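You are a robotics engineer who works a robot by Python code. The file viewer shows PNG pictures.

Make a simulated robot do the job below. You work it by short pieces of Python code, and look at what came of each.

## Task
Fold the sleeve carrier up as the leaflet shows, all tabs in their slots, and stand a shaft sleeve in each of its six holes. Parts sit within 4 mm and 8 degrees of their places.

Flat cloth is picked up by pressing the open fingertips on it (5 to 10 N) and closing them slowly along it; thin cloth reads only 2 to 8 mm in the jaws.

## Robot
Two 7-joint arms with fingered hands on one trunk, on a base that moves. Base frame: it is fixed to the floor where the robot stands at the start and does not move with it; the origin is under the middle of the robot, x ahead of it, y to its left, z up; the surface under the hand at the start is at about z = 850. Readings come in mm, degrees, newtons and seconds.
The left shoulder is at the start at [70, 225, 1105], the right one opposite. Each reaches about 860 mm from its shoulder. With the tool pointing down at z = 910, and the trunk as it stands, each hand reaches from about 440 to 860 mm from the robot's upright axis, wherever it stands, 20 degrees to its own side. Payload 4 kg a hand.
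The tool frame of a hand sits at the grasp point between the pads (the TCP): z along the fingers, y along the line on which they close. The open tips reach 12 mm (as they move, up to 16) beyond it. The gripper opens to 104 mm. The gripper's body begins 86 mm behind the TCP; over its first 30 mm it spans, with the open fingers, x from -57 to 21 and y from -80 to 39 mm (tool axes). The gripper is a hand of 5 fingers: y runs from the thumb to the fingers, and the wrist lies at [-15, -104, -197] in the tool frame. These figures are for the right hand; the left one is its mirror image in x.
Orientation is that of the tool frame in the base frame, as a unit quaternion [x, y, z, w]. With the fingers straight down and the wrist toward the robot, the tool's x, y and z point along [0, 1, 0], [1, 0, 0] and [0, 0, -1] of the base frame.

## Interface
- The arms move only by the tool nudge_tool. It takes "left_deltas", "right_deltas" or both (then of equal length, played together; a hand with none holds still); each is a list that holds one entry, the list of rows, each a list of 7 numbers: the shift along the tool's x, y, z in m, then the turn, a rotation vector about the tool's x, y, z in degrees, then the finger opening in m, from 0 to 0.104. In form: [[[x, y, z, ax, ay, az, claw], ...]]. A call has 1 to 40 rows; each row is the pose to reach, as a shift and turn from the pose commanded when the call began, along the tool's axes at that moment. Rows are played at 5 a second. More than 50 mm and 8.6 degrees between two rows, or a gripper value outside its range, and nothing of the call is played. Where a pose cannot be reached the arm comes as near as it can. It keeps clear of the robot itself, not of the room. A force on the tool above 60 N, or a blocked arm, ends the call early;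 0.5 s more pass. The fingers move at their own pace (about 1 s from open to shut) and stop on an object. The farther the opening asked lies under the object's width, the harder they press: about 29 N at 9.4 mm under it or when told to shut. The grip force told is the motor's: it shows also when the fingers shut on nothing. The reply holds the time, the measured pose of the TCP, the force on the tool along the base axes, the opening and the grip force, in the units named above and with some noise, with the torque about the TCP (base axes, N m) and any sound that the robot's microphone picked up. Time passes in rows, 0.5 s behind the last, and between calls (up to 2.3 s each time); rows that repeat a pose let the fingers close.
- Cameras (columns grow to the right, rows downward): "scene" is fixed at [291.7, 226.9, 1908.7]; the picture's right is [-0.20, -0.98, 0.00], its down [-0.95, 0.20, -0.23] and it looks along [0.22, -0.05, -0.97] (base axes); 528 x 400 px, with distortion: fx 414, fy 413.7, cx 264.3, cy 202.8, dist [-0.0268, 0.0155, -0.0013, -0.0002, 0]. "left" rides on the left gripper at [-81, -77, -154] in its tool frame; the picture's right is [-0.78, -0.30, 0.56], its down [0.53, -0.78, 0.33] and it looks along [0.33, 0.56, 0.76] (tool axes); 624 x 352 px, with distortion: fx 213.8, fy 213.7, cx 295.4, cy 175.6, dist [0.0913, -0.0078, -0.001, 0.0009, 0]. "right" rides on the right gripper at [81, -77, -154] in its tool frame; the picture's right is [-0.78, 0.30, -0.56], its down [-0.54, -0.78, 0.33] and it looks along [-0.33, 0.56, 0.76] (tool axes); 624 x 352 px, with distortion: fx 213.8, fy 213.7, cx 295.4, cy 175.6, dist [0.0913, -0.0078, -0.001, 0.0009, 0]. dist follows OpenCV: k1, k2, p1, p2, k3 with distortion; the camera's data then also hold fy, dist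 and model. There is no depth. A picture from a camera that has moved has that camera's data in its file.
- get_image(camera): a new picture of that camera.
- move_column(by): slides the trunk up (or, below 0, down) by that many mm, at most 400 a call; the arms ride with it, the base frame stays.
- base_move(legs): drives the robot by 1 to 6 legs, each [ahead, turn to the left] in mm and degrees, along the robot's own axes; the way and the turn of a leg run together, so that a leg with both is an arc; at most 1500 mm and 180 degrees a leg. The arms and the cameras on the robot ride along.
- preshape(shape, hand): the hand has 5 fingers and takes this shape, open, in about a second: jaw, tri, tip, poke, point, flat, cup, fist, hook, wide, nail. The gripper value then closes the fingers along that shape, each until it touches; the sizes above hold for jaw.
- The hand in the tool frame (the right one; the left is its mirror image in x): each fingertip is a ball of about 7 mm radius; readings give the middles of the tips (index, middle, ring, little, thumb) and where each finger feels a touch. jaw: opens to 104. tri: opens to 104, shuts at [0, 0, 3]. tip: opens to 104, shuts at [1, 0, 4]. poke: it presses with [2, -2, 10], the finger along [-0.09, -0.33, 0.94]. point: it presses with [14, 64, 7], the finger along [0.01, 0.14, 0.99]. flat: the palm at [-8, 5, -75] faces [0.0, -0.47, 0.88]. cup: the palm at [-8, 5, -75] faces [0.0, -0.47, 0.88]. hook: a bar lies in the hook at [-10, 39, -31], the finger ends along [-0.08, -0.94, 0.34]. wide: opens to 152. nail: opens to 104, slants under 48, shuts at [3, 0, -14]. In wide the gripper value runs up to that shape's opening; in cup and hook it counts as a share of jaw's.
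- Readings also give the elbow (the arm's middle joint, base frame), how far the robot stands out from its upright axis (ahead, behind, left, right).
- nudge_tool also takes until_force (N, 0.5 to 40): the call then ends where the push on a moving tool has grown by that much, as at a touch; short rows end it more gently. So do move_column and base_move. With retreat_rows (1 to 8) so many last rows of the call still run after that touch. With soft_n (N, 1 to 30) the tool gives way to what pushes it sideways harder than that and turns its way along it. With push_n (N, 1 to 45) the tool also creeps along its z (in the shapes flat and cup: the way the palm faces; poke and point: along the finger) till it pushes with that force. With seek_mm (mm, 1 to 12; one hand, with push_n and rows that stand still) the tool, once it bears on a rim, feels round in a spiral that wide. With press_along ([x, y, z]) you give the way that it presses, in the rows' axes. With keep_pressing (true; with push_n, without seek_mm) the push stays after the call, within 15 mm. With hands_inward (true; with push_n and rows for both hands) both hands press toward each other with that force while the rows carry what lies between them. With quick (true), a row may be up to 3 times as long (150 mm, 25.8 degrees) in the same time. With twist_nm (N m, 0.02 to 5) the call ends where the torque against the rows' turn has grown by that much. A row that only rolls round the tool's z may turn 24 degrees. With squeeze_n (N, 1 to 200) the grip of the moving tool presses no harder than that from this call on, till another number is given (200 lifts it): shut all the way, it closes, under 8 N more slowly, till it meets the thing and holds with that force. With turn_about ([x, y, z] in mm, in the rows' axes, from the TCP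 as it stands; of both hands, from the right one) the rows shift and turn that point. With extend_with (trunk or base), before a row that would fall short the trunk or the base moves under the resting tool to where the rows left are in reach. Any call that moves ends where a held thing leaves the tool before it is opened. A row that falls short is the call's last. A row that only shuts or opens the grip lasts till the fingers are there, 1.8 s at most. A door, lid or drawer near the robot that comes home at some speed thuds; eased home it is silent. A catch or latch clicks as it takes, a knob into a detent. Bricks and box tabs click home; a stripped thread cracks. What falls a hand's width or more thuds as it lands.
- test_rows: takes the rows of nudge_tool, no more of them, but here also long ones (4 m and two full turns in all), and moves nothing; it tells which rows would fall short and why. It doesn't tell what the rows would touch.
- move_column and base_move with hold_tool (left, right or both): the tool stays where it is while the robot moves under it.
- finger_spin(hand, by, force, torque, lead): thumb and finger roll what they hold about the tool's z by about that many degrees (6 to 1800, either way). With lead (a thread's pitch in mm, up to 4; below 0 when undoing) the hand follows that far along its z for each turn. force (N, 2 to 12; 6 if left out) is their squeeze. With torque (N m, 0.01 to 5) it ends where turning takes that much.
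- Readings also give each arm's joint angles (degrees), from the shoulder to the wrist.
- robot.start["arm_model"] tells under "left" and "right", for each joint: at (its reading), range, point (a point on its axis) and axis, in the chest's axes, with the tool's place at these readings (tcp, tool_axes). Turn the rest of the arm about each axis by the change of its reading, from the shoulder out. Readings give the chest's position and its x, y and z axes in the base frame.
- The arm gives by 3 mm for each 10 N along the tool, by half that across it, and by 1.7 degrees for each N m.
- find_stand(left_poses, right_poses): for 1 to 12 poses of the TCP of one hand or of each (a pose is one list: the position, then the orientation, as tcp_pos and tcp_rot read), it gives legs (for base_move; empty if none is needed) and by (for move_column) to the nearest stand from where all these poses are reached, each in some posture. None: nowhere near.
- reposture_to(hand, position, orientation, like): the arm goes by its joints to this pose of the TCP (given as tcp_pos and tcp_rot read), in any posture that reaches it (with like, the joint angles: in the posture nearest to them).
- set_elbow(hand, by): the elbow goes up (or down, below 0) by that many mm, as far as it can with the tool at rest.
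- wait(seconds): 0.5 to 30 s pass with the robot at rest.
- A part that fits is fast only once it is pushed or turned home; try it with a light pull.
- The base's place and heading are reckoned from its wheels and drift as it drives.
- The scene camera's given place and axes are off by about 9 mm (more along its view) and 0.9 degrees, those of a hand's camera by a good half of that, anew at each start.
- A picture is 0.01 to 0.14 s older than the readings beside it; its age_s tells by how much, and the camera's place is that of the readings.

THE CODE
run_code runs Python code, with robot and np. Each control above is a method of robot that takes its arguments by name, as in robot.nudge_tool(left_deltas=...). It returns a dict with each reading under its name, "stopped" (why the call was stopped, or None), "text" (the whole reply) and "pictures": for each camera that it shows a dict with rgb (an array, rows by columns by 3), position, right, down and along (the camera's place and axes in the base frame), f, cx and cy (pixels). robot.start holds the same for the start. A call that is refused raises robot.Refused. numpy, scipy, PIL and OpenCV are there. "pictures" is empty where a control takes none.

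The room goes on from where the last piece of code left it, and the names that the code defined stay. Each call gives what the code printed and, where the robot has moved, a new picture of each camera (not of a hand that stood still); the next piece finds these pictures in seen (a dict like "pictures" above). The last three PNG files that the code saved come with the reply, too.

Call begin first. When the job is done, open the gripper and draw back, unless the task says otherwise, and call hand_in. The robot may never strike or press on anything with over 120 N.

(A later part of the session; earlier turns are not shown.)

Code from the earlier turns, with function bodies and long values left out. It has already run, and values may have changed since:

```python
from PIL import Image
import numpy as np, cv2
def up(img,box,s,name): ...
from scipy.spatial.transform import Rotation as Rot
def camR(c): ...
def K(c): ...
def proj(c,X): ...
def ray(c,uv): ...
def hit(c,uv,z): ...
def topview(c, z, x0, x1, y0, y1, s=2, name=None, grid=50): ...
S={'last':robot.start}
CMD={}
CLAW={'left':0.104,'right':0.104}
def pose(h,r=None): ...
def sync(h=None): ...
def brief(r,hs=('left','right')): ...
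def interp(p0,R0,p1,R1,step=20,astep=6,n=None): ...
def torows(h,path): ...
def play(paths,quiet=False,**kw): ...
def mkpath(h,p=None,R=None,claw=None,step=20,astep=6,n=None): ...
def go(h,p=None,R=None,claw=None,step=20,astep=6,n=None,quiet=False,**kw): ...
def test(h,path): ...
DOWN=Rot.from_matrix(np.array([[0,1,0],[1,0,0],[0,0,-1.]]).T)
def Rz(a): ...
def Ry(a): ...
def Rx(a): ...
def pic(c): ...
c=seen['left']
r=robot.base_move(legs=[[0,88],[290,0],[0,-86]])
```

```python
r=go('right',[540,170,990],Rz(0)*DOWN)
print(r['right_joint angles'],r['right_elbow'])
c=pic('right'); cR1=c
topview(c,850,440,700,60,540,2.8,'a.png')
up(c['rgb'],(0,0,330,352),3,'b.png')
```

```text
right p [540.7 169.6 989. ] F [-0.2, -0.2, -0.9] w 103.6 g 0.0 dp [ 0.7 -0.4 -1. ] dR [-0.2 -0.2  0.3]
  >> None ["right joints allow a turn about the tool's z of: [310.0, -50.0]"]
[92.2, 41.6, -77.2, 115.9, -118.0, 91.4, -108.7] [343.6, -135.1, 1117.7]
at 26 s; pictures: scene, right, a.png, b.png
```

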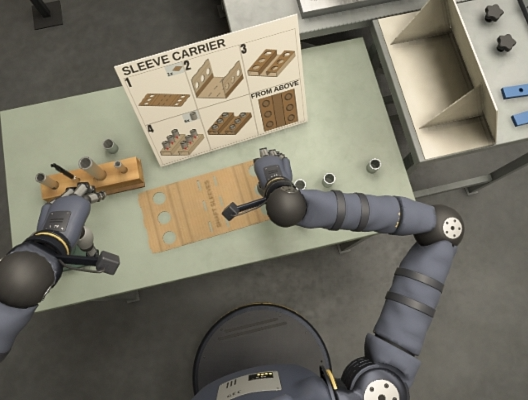

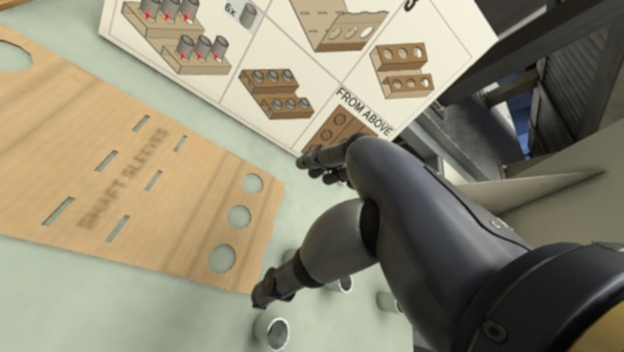

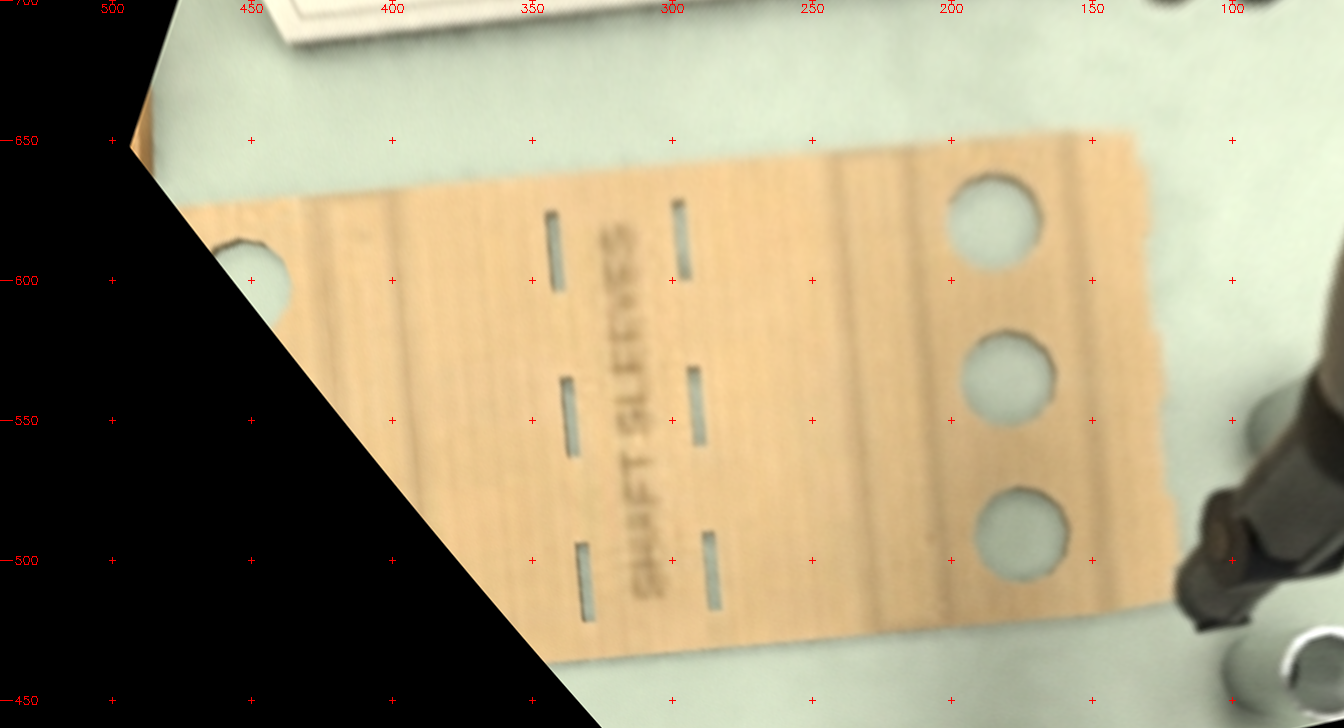

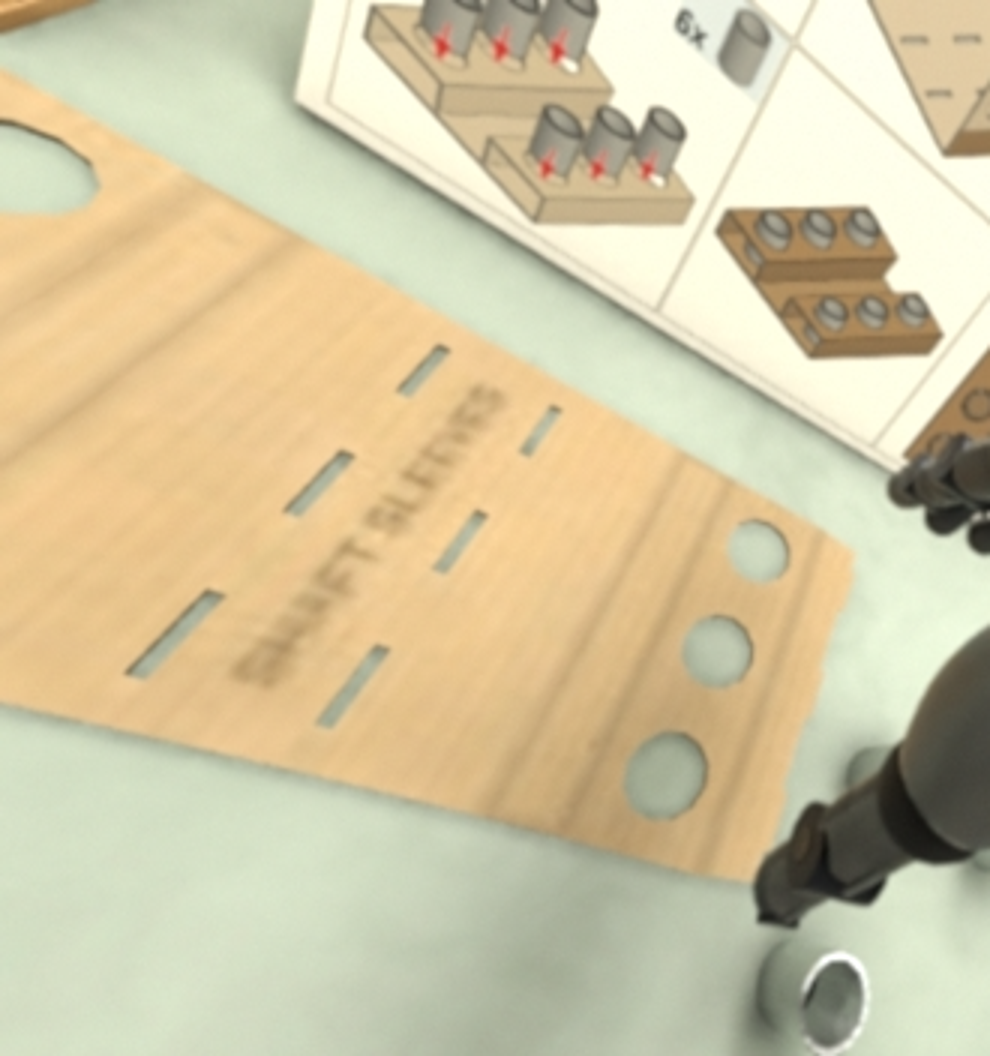

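```python
AM=robot.start['arm_model']
from scipy.optimize import least_squares
def fk(h,q,r=None):
    r=r or S['last']; m=AM[h]
    R=np.eye(3);t=np.zeros(3);pts=[]
    for i in range(7):
        a=np.array(m['axis'][i]);p=np.array(m['point'][i])
        pts.append(R@p+t)
        Ri=Rot.from_rotvec(a*np.radians(q[i]-m['at'][i])).as_matrix()
        t=R@(p-Ri@p)+t; R=R@Ri
    tcp=R@np.array(m['tcp'])+t; Rt=R@np.array(m['tool_axes']).T
    C=np.array(r['chest axes']).T; c0=np.array(r['chest position'])
    return C@tcp+c0,Rot.from_matrix(C@Rt),np.array(pts)@C.T+c0
r=S['last']
for h in ('left','right'):
    p,R,pts=fk(h,r[h+'_joint angles']); print(p,pose(h)[0],R.as_quat(),pts.round(0))
def ik(h,p,R,q0=None,n=20,dz=0,seed=0):
    rg=np.array(AM[h]['range']); rs=np.random.RandomState(seed); out=[]
    mid=rg.mean(1);half=(rg[:,1]-rg[:,0])/2
    for k in range(n):
        q=np.array(q0) if (k==0 and q0 is not None) else mid+half*rs.uniform(-.8,.8,7)
        def f(q):
            a,b,_=fk(h,q); return np.r_[(a+[0,0,dz]-p),np.degrees((b*R.inv()).as_rotvec())*3,((q-mid)/half)**3*1.0]
        s=least_squares(f,np.clip(q,rg[:,0]+1,rg[:,1]-1),bounds=(rg[:,0],rg[:,1]),max_nfev=60)
        if np.linalg.norm(s.fun[:6])<2 and not any(np.abs(s.x-o).max()<15 for o in out): out.append(s.x)
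    return out
Rl=Rz(-50)*Ry(-60)*DOWN
path=mkpath('left',[400,400,1100],Rl)
path+= [(a,b,0.104) for a,b in interp(np.array([400,400,1100.]),Rl,np.array([400,400,950.]),Rl)]
test('left',path)
for q in ik('left',np.array([400,400,950.]),Rl,n=10): print(q.round(0),fk('left',q)[2][[3,5]].round(0).tolist())
```

```text
[ 474.65052496  496.82160494 1178.50776686] [ 474.8  496.9 1178.2] [ 0.76263492  0.64682686 -0.00152568 -0.00081172] [[  76.  447. 1105.]
 [  75.  517. 1105.]
 [  91.  585. 1175.]
 [ 144.  734. 1345.]
 [ 223.  675. 1365.]
 [ 375.  529. 1376.]
 [ 407.  523. 1332.]]
[540.02814542 170.17073639 990.01752862] [540.7 169.6 989. ] [ 0.70472606  0.70947626 -0.00074804  0.00201291] [[  80.  137. 1105.]
 [  81.   67. 1105.]
 [ 156.    2. 1108.]
 [ 343. -134. 1120.]
 [ 386.  -45. 1143.]
 [ 435.  155. 1187.]
 [ 468.  155. 1143.]]
left hand would fall short: row 8, 9, 10, 11, 12, 13, 14, 15, 16, 17, 18, 19, 20 (row 8: joint 4 at its end (1 is at the shoulder); short by 6.0 mm and 3.0 degrees; another posture of the arm reaches the last pose; with extend_with the robot looks for a place from which the rows are in reach)
left fingertips at the last pose, as now bent (base frame): [[416.0, 372.0, 999.0], [430.0, 381.0, 999.0], [441.0, 395.0, 1002.0], [441.0, 418.0, 1009.0], [383.0, 421.0, 898.0]]
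[-12.  63. -16. 141.  54.   3.  -3.] [[57.0, 809.0, 951.0], [268.0, 581.0, 958.0]]
[ 21.  79. -57. 141.  88.  22. -32.] [[111.0, 838.0, 1033.0], [268.0, 581.0, 958.0]]
[ -13.   62.  -15.  141. -150.   -2. -159.] [[54.0, 805.0, 944.0], [268.0, 581.0, 958.0]]
[-17.  25.   5. 141.  88. -39. -47.] [[3.0, 655.0, 813.0], [268.0, 581.0, 958.0]]
at 26 s; pictures: scene
```

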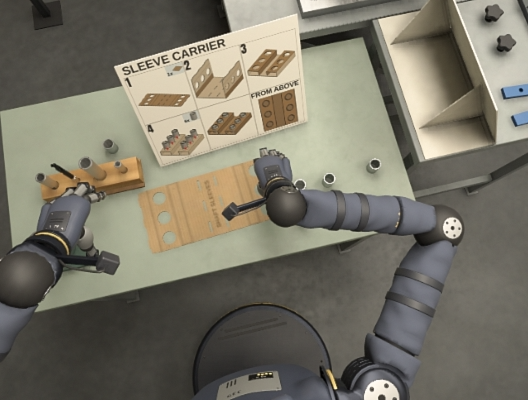

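```python
def col(by,**kw):
    r=robot.move_column(by=by,**kw); S['last']=r; sync(); brief(r); return r
col(170)
Rl=Rz(-35)*Ry(-60)*DOWN
path=mkpath('left',[450,440,1080],Rl)
path+= [(a,b,0.104) for a,b in interp(np.array([450,440,1080.]),Rl,np.array([420,440,945.]),Rl)]
test('left',path)
```

```text
left p [ 477.   496.7 1347.3] F [0.4, 0.2, 0.4] w 103.9 g 0.1 dp [0. 0. 0.] dR [0. 0. 0.]
right p [ 540.1  169.5 1160.5] F [-0.2, 1.0, 0.0] w 103.6 g 0.1 dp [0. 0. 0.] dR [0. 0. 0.]
left hand would fall short: row 7, 8, 9, 10, 11, 12, 13, 14, 15, 16, 17, 18, 19, 20, 21 (row 7: joint 4 at its end (1 is at the shoulder); short by 7.0 mm and 2.0 degrees; another posture of the arm reaches the last pose; with extend_with the robot looks for a place from which the rows are in reach)
left fingertips at the last pose, as now bent (base frame): [[441.0, 417.0, 995.0], [452.0, 430.0, 995.0], [459.0, 445.0, 998.0], [453.0, 468.0, 1005.0], [396.0, 456.0, 894.0]]
at 28 s; pictures: scene, right, left
```

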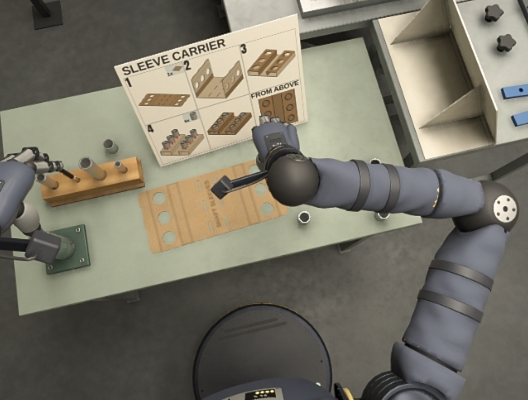

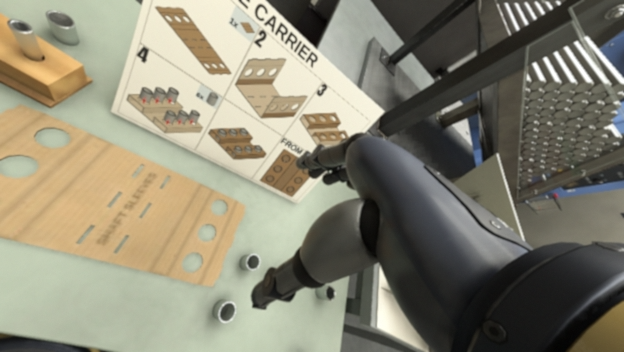

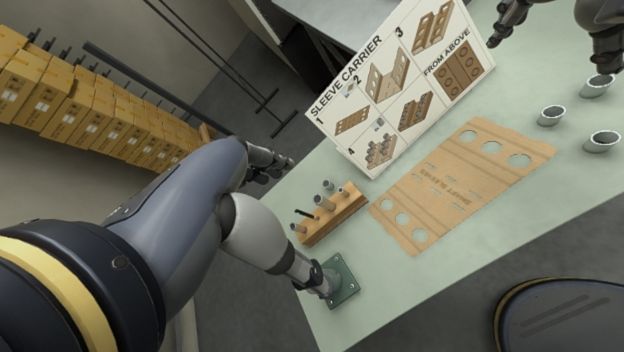

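```python
def chain(h,wps,step=25,astep=7):
    p0,R0=CMD[h]; c=CLAW[h]; out=[]
    for w in wps:
        p=p0 if w[0] is None else np.array(w[0],float); R=R0 if (len(w)<2 or w[1] is None) else w[1]
        if len(w)>2 and w[2] is not None: c=w[2]
        out+=[(a,b,c) for a,b in interp(p0,R0,p,R,step,astep)]; p0,R0=p,R
    return out
path=chain('left',[([480,450,1020],Rz(-25)*Ry(-15)*DOWN),([440,440,945],Rl)])
test('left',path)
```

```text
left hand would fall short: row 18, 19, 20, 21 (row 18: joint 1, 2 at its end (1 is at the shoulder); short by 13.0 mm and 7.0 degrees; another posture of the arm reaches the last pose; with extend_with the robot looks for a place from which the rows are in reach)
left fingertips at the last pose, as now bent (base frame): [[461.0, 417.0, 995.0], [472.0, 430.0, 995.0], [479.0, 445.0, 998.0], [473.0, 468.0, 1005.0], [416.0, 456.0, 894.0]]
at 28 s; pictures: scene
```

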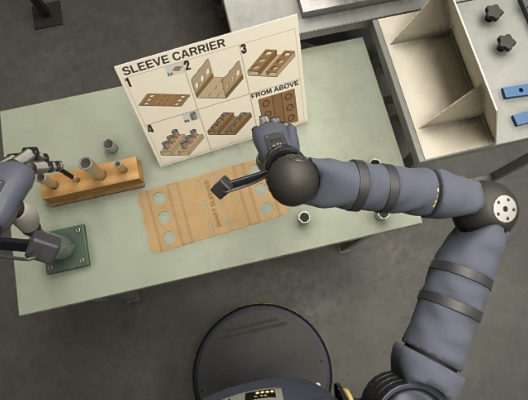

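```python
Rm=Rz(-25)*Ry(-20)*DOWN
for q in ik('left',np.array([480,450,1060.]),Rm,n=16): print(q.round(0),fk('left',q)[2][[3,5]].round(0).tolist())
print()
for q in ik('left',np.array([440,440,945.]),Rl,n=16): print(q.round(0),fk('left',q)[2][[3,5]].round(0).tolist())
print()
for q in ik('right',np.array([520,200,900.]),DOWN,n=16): print(q.round(0),fk('right',q)[2][[3,5]].round(0).tolist())
print(S['last']['right_joint angles'])
```

```text
[ 42.  63. -51. 138.  32. -58.  49.] [[192.0, 804.0, 1158.0], [336.0, 534.0, 1210.0]]
[  53.   66.  -64.  138. -149.   55. -125.] [[199.0, 812.0, 1188.0], [336.0, 534.0, 1210.0]]
[ 12.  19.  -6. 138.  30. -86.   3.] [[159.0, 625.0, 972.0], [336.0, 534.0, 1210.0]]
[ 15.  35. -15. 138.  33. -77.  18.] [[164.0, 702.0, 1014.0], [336.0, 534.0, 1210.0]]
[ 24.  51. -29. 138.  34. -67.  33.] [[176.0, 767.0, 1082.0], [336.0, 534.0, 1210.0]]

[-18.  45. -25. 115.  30.  20.  -0.] [[16.0, 744.0, 1040.0], [266.0, 580.0, 953.0]]
[  17.   63.  -73.  115. -105.  -43.  147.] [[125.0, 804.0, 1116.0], [266.0, 580.0, 953.0]]
[ -20.   42.  -22.  115. -160.  -19. -172.] [[7.0, 733.0, 1033.0], [266.0, 580.0, 953.0]]
[-25.   8.   6. 115. 110. -38. -98.] [[-44.0, 562.0, 968.0], [266.0, 580.0, 953.0]]
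[-13.  51. -33. 115.  47.  24. -15.] [[39.0, 765.0, 1058.0], [266.0, 580.0, 953.0]]

[  83.   33. -115.  111.   32.  -68.  101.] [[369.0, -92.0, 1230.0], [416.0, 185.0, 1097.0]]
[  76.   35. -106.  111. -150.   71.  -85.] [[357.0, -103.0, 1199.0], [416.0, 185.0, 1097.0]]
[ 54.  36. -80. 111.  23. -80.  77.] [[312.0, -108.0, 1112.0], [416.0, 185.0, 1097.0]]
[ 15.   9. -29. 111.  -3. -88.  31.] [[186.0, 26.0, 961.0], [416.0, 185.0, 1097.0]]
[ 36.  30. -58. 111.  14. -85.  61.] [[266.0, -81.0, 1041.0], [416.0, 185.0, 1097.0]]
[   8.  -11.  -13.  111.  164.   84. -171.] [[145.0, 132.0, 955.0], [416.0, 185.0, 1097.0]]
[93.2, 41.7, -77.9, 115.8, -117.4, 91.1, -108.6]
at 28 s; pictures: none, as the robot has not moved
```

```python
def repost(h,p,R,like=None):
    kw=dict(hand=h,position=[float(v) for v in p],orientation=[float(v) for v in R.as_quat()])
    if like is not None: kw['like']=[float(v) for v in like]
    r=robot.reposture_to(**kw); S['last']=r; sync(); brief(r,(h,)); print(r[h+'_joint angles'],r[h+'_elbow'],r['chest position']); return r
r=repost('left',[480,450,1060],Rm,[42,63,-51,138,32,-58,49])
r=repost('right',[520,40,1090],Rz(20)*DOWN,[60,50,-70,125,28,-75,70])
path=chain('left',[([440,440,945],Rl)])
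test('left',path)
```

```text
left p [ 479.4  450.7 1059.4] F [0.2, -0.4, -0.5] w 103.9 g 0.1 dp [0. 0. 0.] dR [0. 0. 0.]
[40.1, 61.8, -50.0, 137.6, 31.7, -58.8, 47.6] [190.4, 801.7, 1153.7] [9.9, 290.7, 1276.3]
right p [ 520.9   40.7 1090.7] F [0.5, 0.4, 0.4] w 103.6 g 0.1 dp [0. 0. 0.] dR [0. 0. 0.]
[62.6, 67.1, -55.0, 120.3, 66.8, -71.3, 31.5] [217.0, -229.2, 1215.7] [8.6, 290.8, 1272.4]
every row is in reach
left fingertips at the last pose, as now bent (base frame): [[463.0, 416.0, 994.0], [474.0, 429.0, 994.0], [481.0, 445.0, 997.0], [475.0, 468.0, 1004.0], [418.0, 455.0, 893.0]]
at 37 s; pictures: scene, right, left
```

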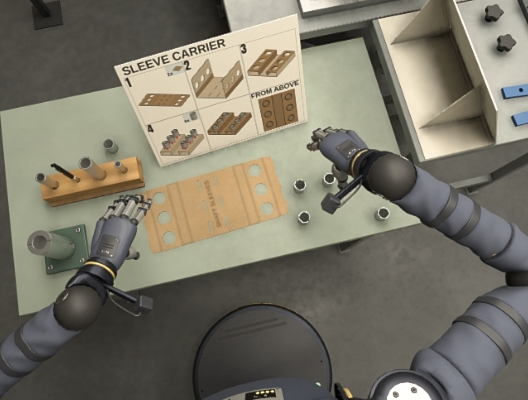

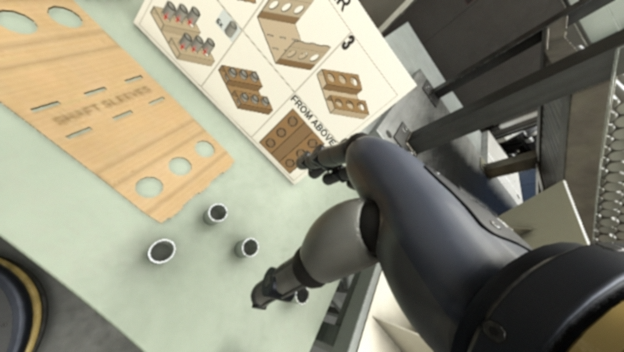

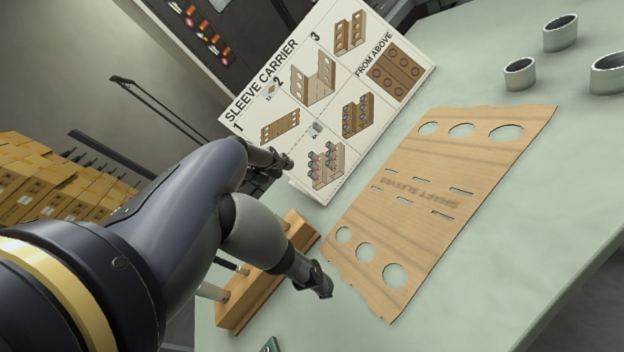

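```python
Rl=Rz(-15)*Ry(-60)*DOWN
r=play({'left':chain('left',[([470,470,935],Rl)])})
c=pic('left'); cL2=c
def look(c,target,fov=40,size=(1200,700),name='a.png',upv=(0,0,1),pts=None):
    # re-render camera picture as an upright pinhole view toward target
    d=np.array(target,float)-c['position']; d/=np.linalg.norm(d)
    rt=np.cross(d,upv); rt/=np.linalg.norm(rt); dn=np.cross(d,rt)
    W,H=size; f=W/2/np.tan(np.radians(fov/2))
    U,V=np.meshgrid(np.arange(W)-W/2,np.arange(H)-H/2)
    X=c['position']+ (d+U[...,None]/f*rt+V[...,None]/f*dn)*300
    uv=np.nan_to_num(proj(c,X),nan=-100).astype(np.float32)
    im=cv2.remap(c['rgb'],uv[...,0],uv[...,1],cv2.INTER_CUBIC)
    v=dict(position=c['position'],right=rt,down=dn,along=d,f=f,fy=f,cx=W/2,cy=H/2,dist=np.zeros(5),rgb=im)
    if pts is not None:
        im=im.copy()
        for q in proj(v,np.array(pts,float)):
            if np.isfinite(q).all(): cv2.drawMarker(im,(int(round(q[0])),int(round(q[1]))),(255,0,0),cv2.MARKER_CROSS,9,1)
    if name: Image.fromarray(im).save(name)
    return v
v=look(c,[520,300,850],80)
print(c['position'])
```

```text
left p [469.7 469.8 935.8] F [0.2, 0.9, 0.3] w 103.9 g 0.0 dp [-0.3 -0.2  0.8] dR [-0.2  0.  -0.1]
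  >> None ["left joints allow a turn about the tool's z of: [270.0, -90.0]"]
[281.  435.8 945.3]
at 39 s; pictures: scene, left, a.png
```

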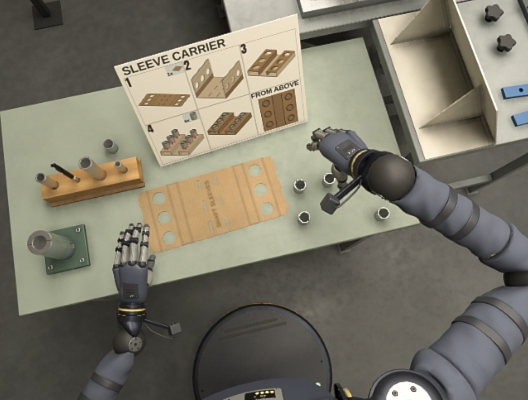

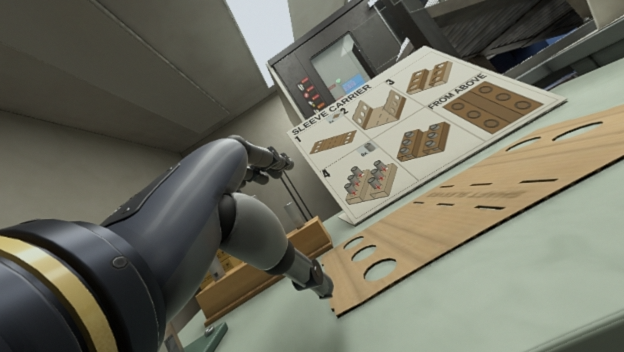

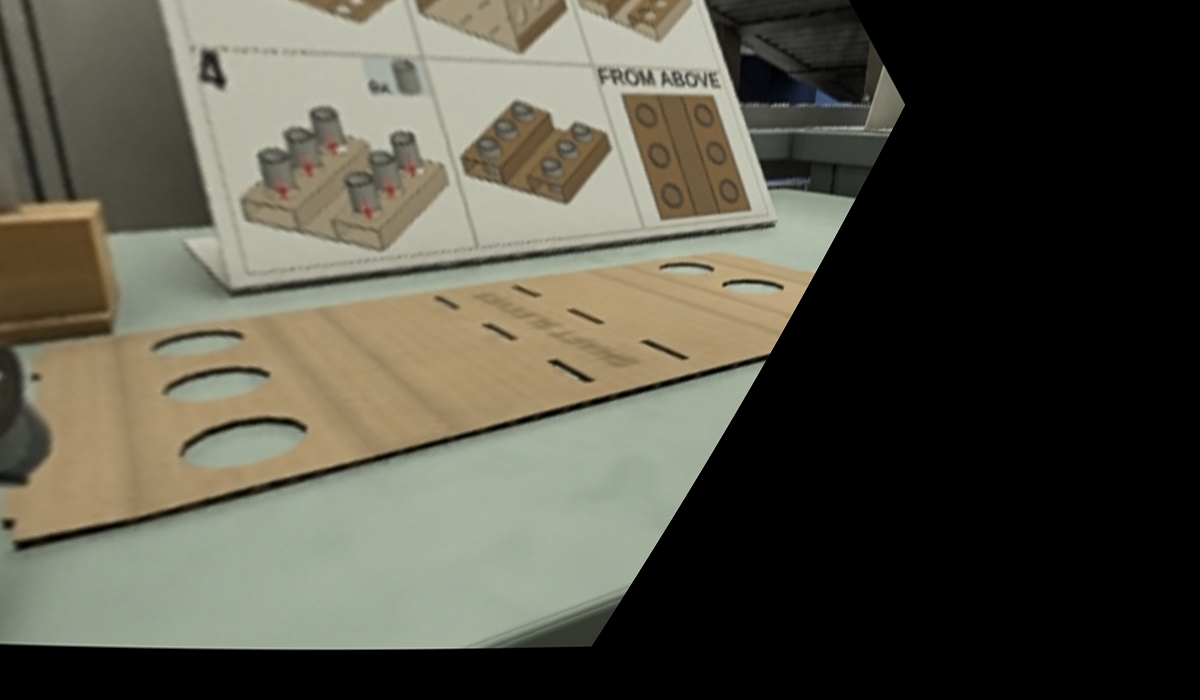

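```python
def shape(h,s):
    r=robot.preshape(shape=s,hand=h); S['last']=r; CLAW[h]=0.104; print(h,s,r[h+'_gripper_width'],r[h+'_fingertips']); return r
r=go('right',[500,330,985],Rz(60)*DOWN)
shape('right','tip')
r=go('right',claw=0.02,n=5); print(r['right_fingertips'])
v=look(pic('left'),[500,330,1030],60,(900,900),'a.png')
shape('right','nail')
r=go('right',claw=0.02,n=5); print(r['right_fingertips'])
v=look(pic('left'),[500,330,1030],60,(900,900),'b.png')
shape('right','tri')
r=go('right',claw=0.02,n=5); print(r['right_fingertips'])
v=look(pic('left'),[500,330,1030],60,(900,900),'c.png')
```

```text
right p [498.  330.6 983.7] F [-0.4, 0.3, -0.6] w 103.6 g 0.1 dp [-2.   0.6 -1.3] dR [0.1 0.2 0.3]
  >> None ["right joints allow a turn about the tool's z of: [80.0, -180.0]"]
right tip 103.5 [[1.5, 58.1, 3.1], [-9.1, -2.8, -45.0], [-25.1, -7.5, -52.5], [-37.5, -9.7, -57.0], [-0.7, -58.9, 2.1]]
right p [498.  330.8 983.8] F [-0.5, -0.5, 1.1] w 21.2 g 0.1 dp [-2.   0.8 -1.2] dR [0.  0.1 0.3]
  >> None ['left_mean force: [0.0, 0.06, 0.12]', 'right_mean force: [-0.06, 0.14, 0.02]', "right joints allow a turn about the tool's z of: [80.0, -180.0]"]
[[0.6, 16.1, 4.2], [-9.1, -3.7, -47.1], [-25.1, -6.8, -55.8], [-35.7, -7.9, -62.2], [0.5, -18.2, 3.2]]
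right nail 99.9 [[-0.1, 54.1, 4.3], [-9.1, -3.7, -47.1], [-25.1, -6.8, -55.8], [-35.7, -7.9, -62.2], [-0.5, -58.8, 1.9]]
right p [498.  330.8 983.8] F [0.3, 0.4, -1.4] w 20.4 g 0.0 dp [-2.   0.8 -1.2] dR [0.  0.1 0.3]
  >> None ['left_mean force: [-0.07, -0.15, 0.0]', 'right_mean force: [0.07, 0.16, -0.01]', "right joints allow a turn about the tool's z of: [80.0, -180.0]"]
[[2.9, 17.1, -14.7], [-9.1, -3.7, -47.1], [-25.1, -6.8, -55.8], [-35.7, -7.9, -62.2], [2.8, -18.7, -15.4]]
right tri 93.9 [[7.0, 54.1, 4.1], [-8.9, 53.7, 3.4], [-25.1, -6.8, -55.8], [-35.7, -7.9, -62.2], [1.3, -57.6, 1.8]]
right p [498.  330.8 983.8] F [0.7, -0.5, -1.0] w 20.6 g 0.1 dp [-2.   0.8 -1.2] dR [0.  0.1 0.3]
  >> None ['left_mean force: [-0.15, 0.07, -0.22]', 'right_mean force: [-0.03, 0.13, -0.16]', "right joints allow a turn about the tool's z of: [80.0, -180.0]"]
[[9.0, 16.8, 4.8], [-9.2, 17.0, 2.8], [-25.5, -6.7, -55.2], [-35.7, -7.9, -62.2], [0.0, -17.8, 3.5]]
at 54 s; pictures: scene, right, a.png, b.png, c.png
```

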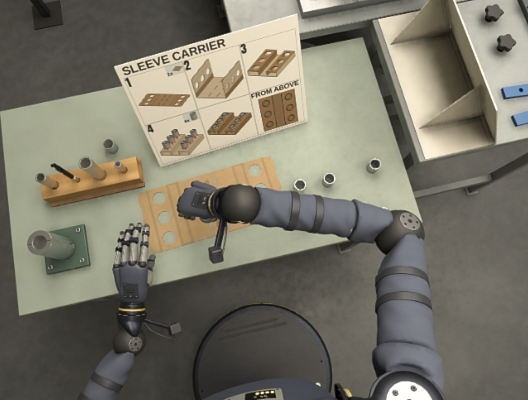

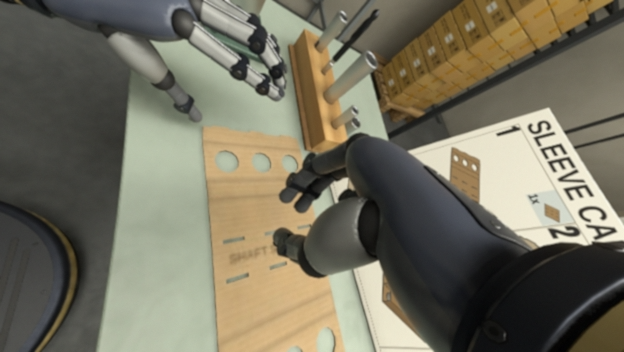

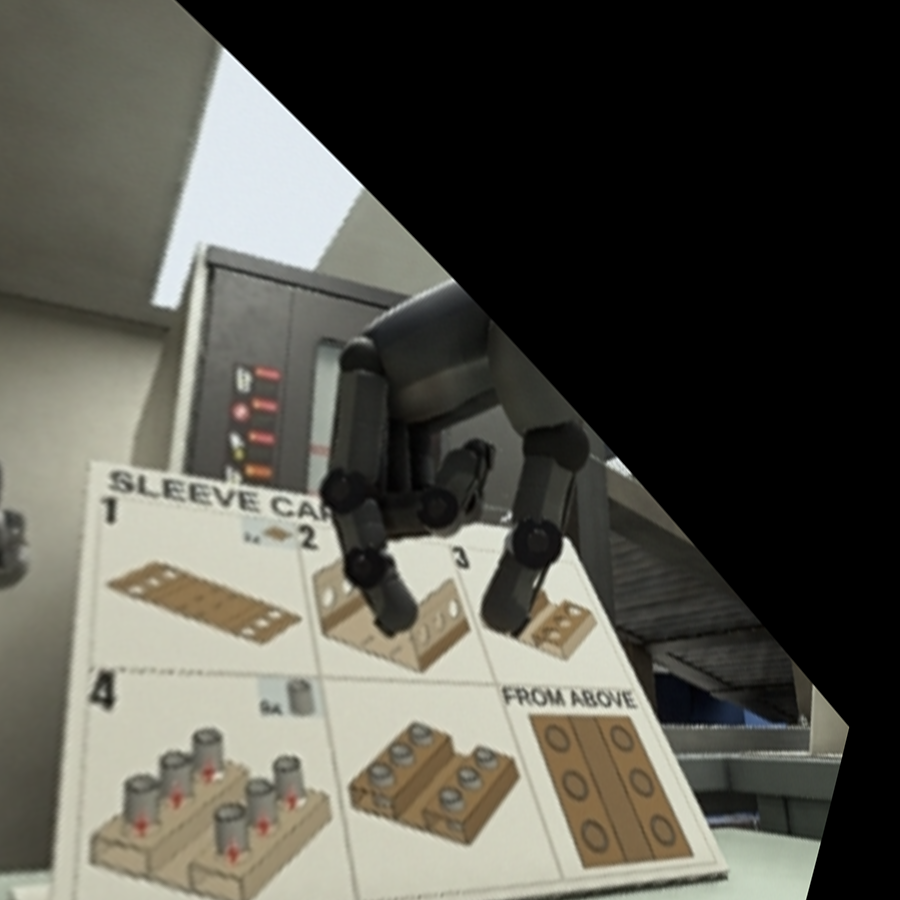

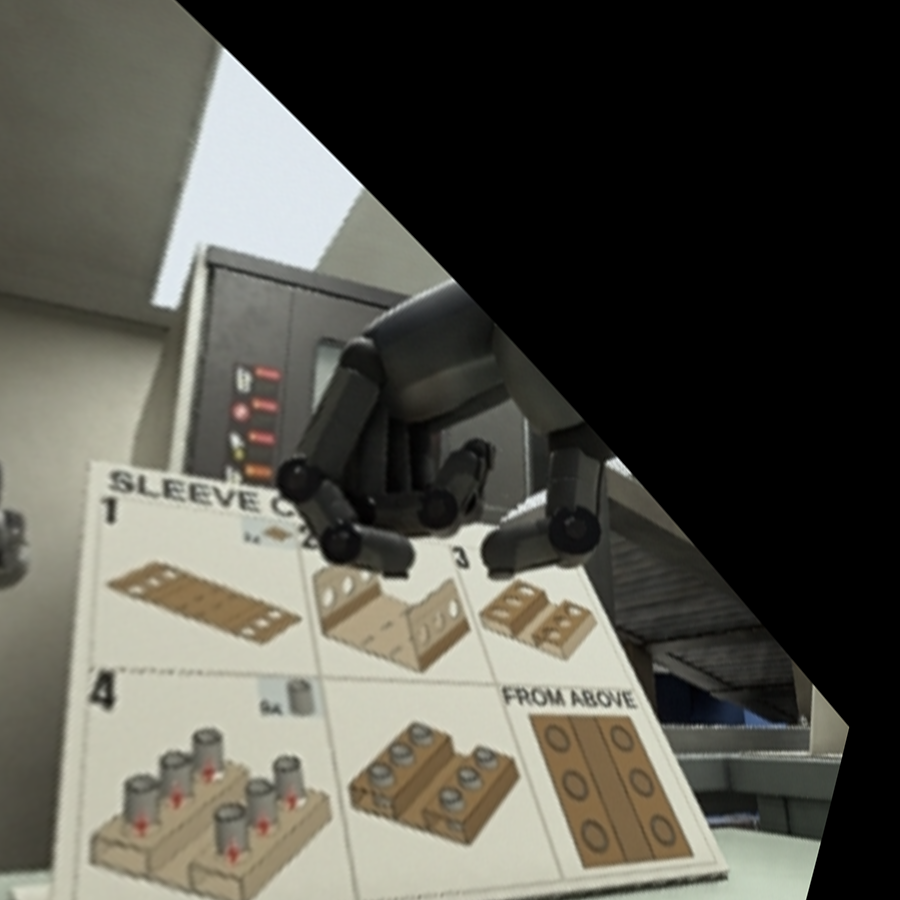

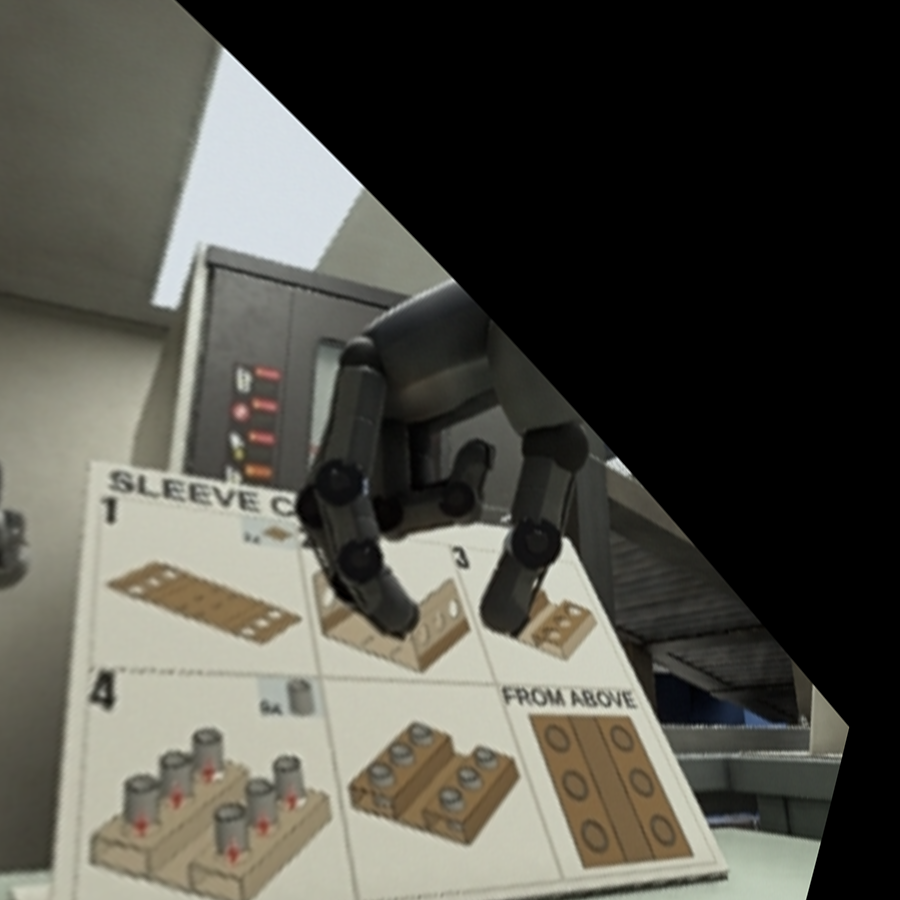

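```python
shape('right','jaw')
VIEWS=[]
def snap(h):
    r=robot.wait(seconds=0.5); S['last']=r
    c=pic(h); c['hand']=h; c['tcp']=pose(h); return c
r=go('left',[450,520,1040],Rz(-15)*Ry(-30)*DOWN,quiet=True)
for p,R in [([520,300,980],Rz(60)*DOWN),([560,200,1020],Rz(10)*DOWN),([560,150,960],Rz(15)*Ry(-15)*DOWN),([520,220,1010],Rz(45)*Ry(-25)*DOWN),([600,230,980],Rz(40)*Ry(10)*DOWN),([480,200,950],Rz(30)*Ry(-40)*DOWN)]:
    path=mkpath('right',p,R,0.104); r=play({'right':path},quiet=True)
    VIEWS.append(snap('right')); brief(S['last'],('right',))
r=go('right',[520,40,1060],Rz(20)*Ry(-10)*DOWN,quiet=True)
for p,R in [([520,330,1000],Rz(-60)*DOWN),([540,420,1020],Rz(-10)*DOWN),([540,460,960],Rz(-10)*Ry(-15)*DOWN),([520,400,1010],Rz(-45)*Ry(-25)*DOWN),([580,380,980],Rz(-35)*Ry(10)*DOWN),([480,420,950],Rz(-25)*Ry(-40)*DOWN)]:
    path=mkpath('left',p,R,0.104); r=play({'left':path},quiet=True)
    VIEWS.append(snap('left')); brief(S['last'],('left',))
ims=[topview(c,852,440,680,100,520,1.0,None,grid=0) for c in VIEWS]
Image.fromarray(np.vstack([np.hstack(ims[i:i+3]) for i in range(0,12,3)])).save('a.png')
```

```text
right jaw 98.4 [[6.0, 53.9, 4.5], [-11.1, 56.6, 4.8], [-26.1, 50.5, 1.5], [-44.7, 48.1, -14.4], [0.4, -58.1, 1.7]]
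right p [519.  300.3 980.6] F [0.6, 0.1, 0.2] w 97.8 g 0.1 dp [-1.   0.3  0.6] dR [0.  0.1 0.3]
  >> None ['left_mean force: [0.06, 0.28, -0.04]', 'right_mean force: [-0.43, 0.33, -0.31]']
right p [ 557.5  199.9 1018.2] F [-0.6, 0.3, 0.3] w 97.8 g 0.1 dp [-2.5 -0.1 -1.8] dR [-0.4  0.3  0.3]
  >> None ['left_mean force: [-0.48, -0.2, 0.01]', 'right_mean force: [-0.16, -0.08, -0.13]']
right p [557.7 149.8 959.4] F [0.5, 0.3, -0.2] w 97.8 g 0.1 dp [-2.3 -0.2 -0.6] dR [-0.1 -0.2  0.1]
  >> None ['left_mean force: [-0.22, -0.06, -0.08]', 'right_mean force: [0.12, 0.45, -0.23]']
right p [ 518.2  218.8 1008.6] F [-0.1, 1.3, 0.1] w 97.8 g 0.0 dp [-1.8 -1.2 -1.4] dR [-0.1  0.1  0.3]
  >> None ['left_mean force: [0.27, -0.28, 0.0]', 'right_mean force: [0.27, 0.03, 0.05]']
right p [597.7 230.1 980. ] F [-0.5, 0.6, 0.7] w 97.8 g 0.1 dp [-2.3  0.1  0. ] dR [ 0.2 -0.1  0.4]
  >> None ['left_mean force: [0.39, 0.21, -0.22]', 'right_mean force: [-0.21, 0.0, 0.18]']
right p [478.  199.6 948.3] F [0.0, -0.3, 1.8] w 97.8 g 0.1 dp [-2.  -0.4 -1.7] dR [-0.4  0.3  0.4]
  >> None ['left_mean force: [-0.08, 0.16, 0.02]', 'right_mean force: [0.3, -0.09, -0.07]']
left p [ 519.7  329.  1001. ] F [-0.3, 0.0, 0.1] w 103.9 g 0.1 dp [-0.3 -1.   1. ] dR [-0.1 -0.1 -0.2]
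  >> None ['left_mean force: [-0.2, 0.3, -0.55]', 'right_mean force: [0.25, 0.23, -0.17]']
left p [ 540.   419.6 1019.6] F [-0.1, 0.2, -0.8] w 103.9 g 0.1 dp [ 0.  -0.4 -0.4] dR [-0.2 -0.1 -0.2]
  >> None ['left_mean force: [0.46, -0.54, 0.25]', 'right_mean force: [-0.23, 0.0, -0.16]']
left p [539.6 460.5 960.5] F [0.3, 0.0, 0.0] w 103.9 g 0.0 dp [-0.4  0.5  0.5] dR [-0.4  0.3  0. ]
  >> None ['left_mean force: [-0.04, 0.0, 0.06]', 'right_mean force: [-0.26, -0.01, -0.02]']
left p [ 520.1  400.1 1010.4] F [0.7, -0.3, -1.1] w 103.9 g 0.0 dp [0.1 0.1 0.4] dR [-0.2 -0.  -0.1]
  >> None ['left_mean force: [-0.03, 0.09, -0.02]', 'right_mean force: [-0.63, -0.41, -0.04]']
left p [581.  378.6 980.5] F [-0.2, 0.1, -0.4] w 103.9 g 0.1 dp [ 1.  -1.4  0.5] dR [-0.2  0.1 -0.1]
  >> None ['left_mean force: [-0.26, -0.2, 0.0]', 'right_mean force: [-0.28, -0.21, 0.01]']
left p [478.8 419.8 949.1] F [0.7, -0.4, 0.6] w 103.9 g 0.1 dp [-1.2 -0.2 -0.9] dR [-0.1 -0.   0.2]
  >> None ['left_mean force: [-0.15, 0.09, 0.01]', 'right_mean force: [-0.16, -0.49, -0.29]']
at 102 s; pictures: scene, right, left, a.png
```

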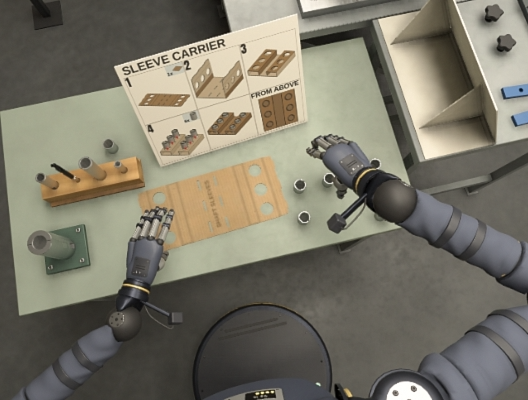

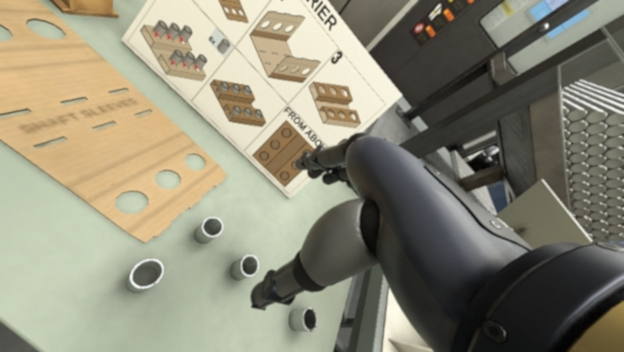

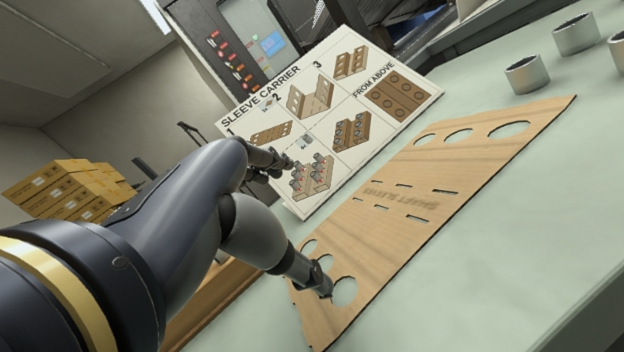

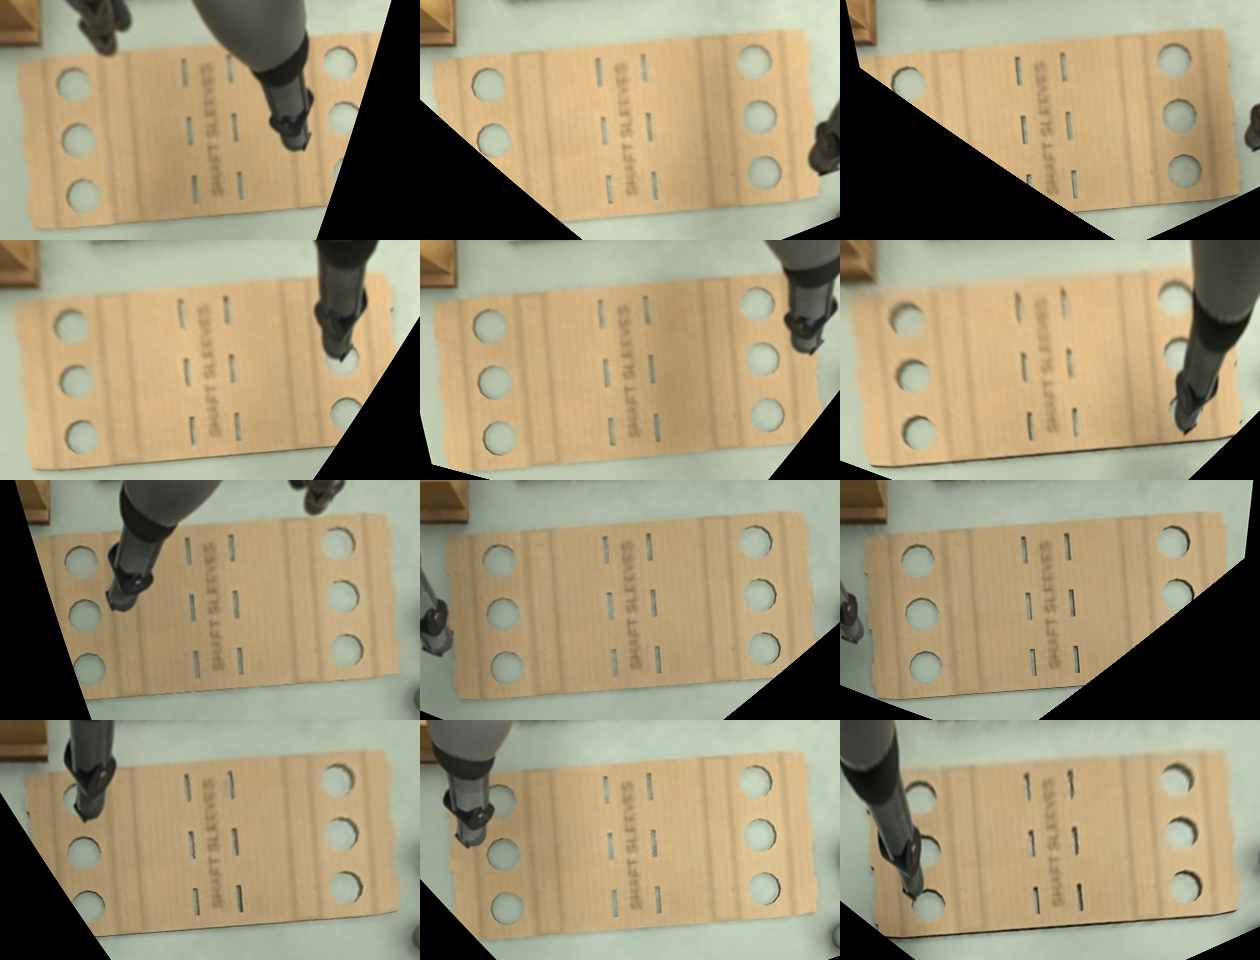

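```python
from scipy import ndimage as ndi
def feats(c,z=852,box=(420,700,80,540),s=3,ctr=(552,313),ang=4.2):
    x0,x1,y0,y1=box
    im=topview(c,z,x0,x1,y0,y1,s,None,grid=0).astype(float)
    m=cv2.GaussianBlur(im[...,0]-im[...,2],(0,0),1.0)
    lum=im.mean(2)
    card=np.median(m[m>45]); tab=np.median(m[(m<25)&(lum>90)])
    thr=(card+tab)/2+0.08*(card-tab)
    lab,n=ndi.label(m<thr); out={}
    for i in range(1,n+1):
        mk=lab==i; A=mk.sum()/s/s
        if A<40 or A>1100: continue
        rr,cc=np.nonzero(mk); x=x1-(rr.mean()+.5)/s; y=y1-(cc.mean()+.5)/s
        ex=(rr.max()-rr.min()+1)/s; ey=(cc.max()-cc.min()+1)/s
        u,v,_=Rz(-ang).apply([x-ctr[0],y-ctr[1],0])
        if 750<A and 30<ex<38 and 30<ey<38 and abs(abs(v)-132)<15: key=('h',int(round(u/56)),int(np.sign(v)))
        elif A<220 and 23<ex<34 and ey<10 and abs(abs(v)-22)<12: key=('s',int(round(u/59)),int(np.sign(v)))
        else: continue
        out[key]=(proj(c,[x,y,z]),A,ex,ey)
    return out
FE=[feats(c) for c in VIEWS]
print([len(f) for f in FE])
print([(k,round(v[1]),round(v[2],1),round(v[3],1)) for k,v in FE[7].items()])
CAL={'left':np.zeros(6),'right':np.zeros(6),'scene':np.zeros(6)}
def corr(c,d):
    R=camR(c); c2=dict(c)
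    c2['position']=c['position']+R.T@d[:3]
    R2=Rot.from_rotvec(np.radians(d[3:])).as_matrix()@R
    c2['right'],c2['down'],c2['along']=R2; return c2
def fpos(k,b):
    cx,cy,a,z,hu,hv,su,sv=b
    u,v=(k[1]*hu,k[2]*hv) if k[0]=='h' else (k[1]*su,k[2]*sv)
    return Rz(a).apply([u,v,0])+[cx,cy,z]
def res(x,zfix=None):
    b=x[:8]; out=[]
    for i,(c,f) in enumerate(zip(VIEWS,FE)):
        d=x[8:14] if c['hand']=='left' else x[14:20]
        e=x[20+6*i:26+6*i]
        c2=corr(c,d+e)
        for k,v in f.items(): out+=list((proj(c2,fpos(k,b))-v[0])/0.25)
        out+=list(e[:3]/0.5)+list(e[3:]/0.12)
    for d in (x[8:14],x[14:20]): out+=list(d[:3]/3)+list(d[3:]/0.4)
    if zfix is not None: out.append((b[3]-zfix)/0.3)
    return np.array(out)
x0=np.r_[552,313,4.2,852,56,132,59,22,np.zeros(12+6*len(VIEWS))]
s=least_squares(res,x0,loss='soft_l1'); X=s.x
print(X[:8].round(2),X[8:14].round(2),X[14:20].round(2),np.sqrt((s.fun**2).mean()))
print(X[20:].reshape(-1,6).round(2))
print(np.sqrt(np.diag(np.linalg.inv(s.jac.T@s.jac)))[:20].round(2))
```

```text
[9, 11, 8, 9, 12, 7, 11, 12, 10, 10, 11, 8]
[(('h', 1, -1), 846, np.float64(33.3), np.float64(33.0)), (('s', 1, -1), 122, np.float64(26.7), np.float64(6.3)), (('s', 1, 1), 128, np.float64(26.3), np.float64(6.7)), (('h', 1, 1), 900, np.float64(33.7), np.float64(34.3)), (('h', 0, -1), 843, np.float64(33.0), np.float64(33.3)), (('s', 0, -1), 122, np.float64(27.0), np.float64(6.3)), (('s', 0, 1), 134, np.float64(27.0), np.float64(6.7)), (('h', 0, 1), 881, np.float64(33.3), np.float64(33.7)), (('h', -1, -1), 842, np.float64(33.0), np.float64(33.0)), (('s', -1, -1), 135, np.float64(27.3), np.float64(6.7)), (('s', -1, 1), 136, np.float64(27.3), np.float64(6.7)), (('h', -1, 1), 878, np.float64(33.3), np.float64(33.7))]
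[554.53 307.12   4.82 854.19  54.65 131.25  57.74  22.21] [-2.49 -0.14 -7.81 -0.04  0.17  0.48] [ 3.8  -2.13  5.39  0.6  -0.07  0.17] 0.5002270453220645
[[-0.04 -0.16  0.14 -0.03  0.01  0.  ]
 [ 0.26 -0.22  0.13 -0.05 -0.06 -0.04]
 [-0.18  0.27 -0.8   0.13  0.04 -0.08]
 [ 0.23 -0.24  0.36 -0.06 -0.05  0.04]
 [ 0.05  0.05  0.41  0.01 -0.06  0.01]
 [-0.23  0.28 -0.56  0.06  0.15  0.09]
 [-0.2   0.1   0.23  0.02  0.07 -0.01]
 [-0.3   0.19 -0.58  0.04 -0.    0.04]
 [ 0.29 -0.22  0.09 -0.01  0.    0.04]
 [ 0.18 -0.2   0.19 -0.04  0.01  0.01]
 [ 0.09  0.12 -0.24  0.01 -0.05  0.02]
 [-0.12 -0.    0.04 -0.03 -0.   -0.08]]
[0.79 0.8  0.17 0.83 0.28 0.64 0.3  0.12 1.08 0.87 1.33 0.13 0.13 0.13
 1.16 0.9  1.32 0.14 0.13 0.13]
at 102 s; pictures: none, as the robot has not moved
```

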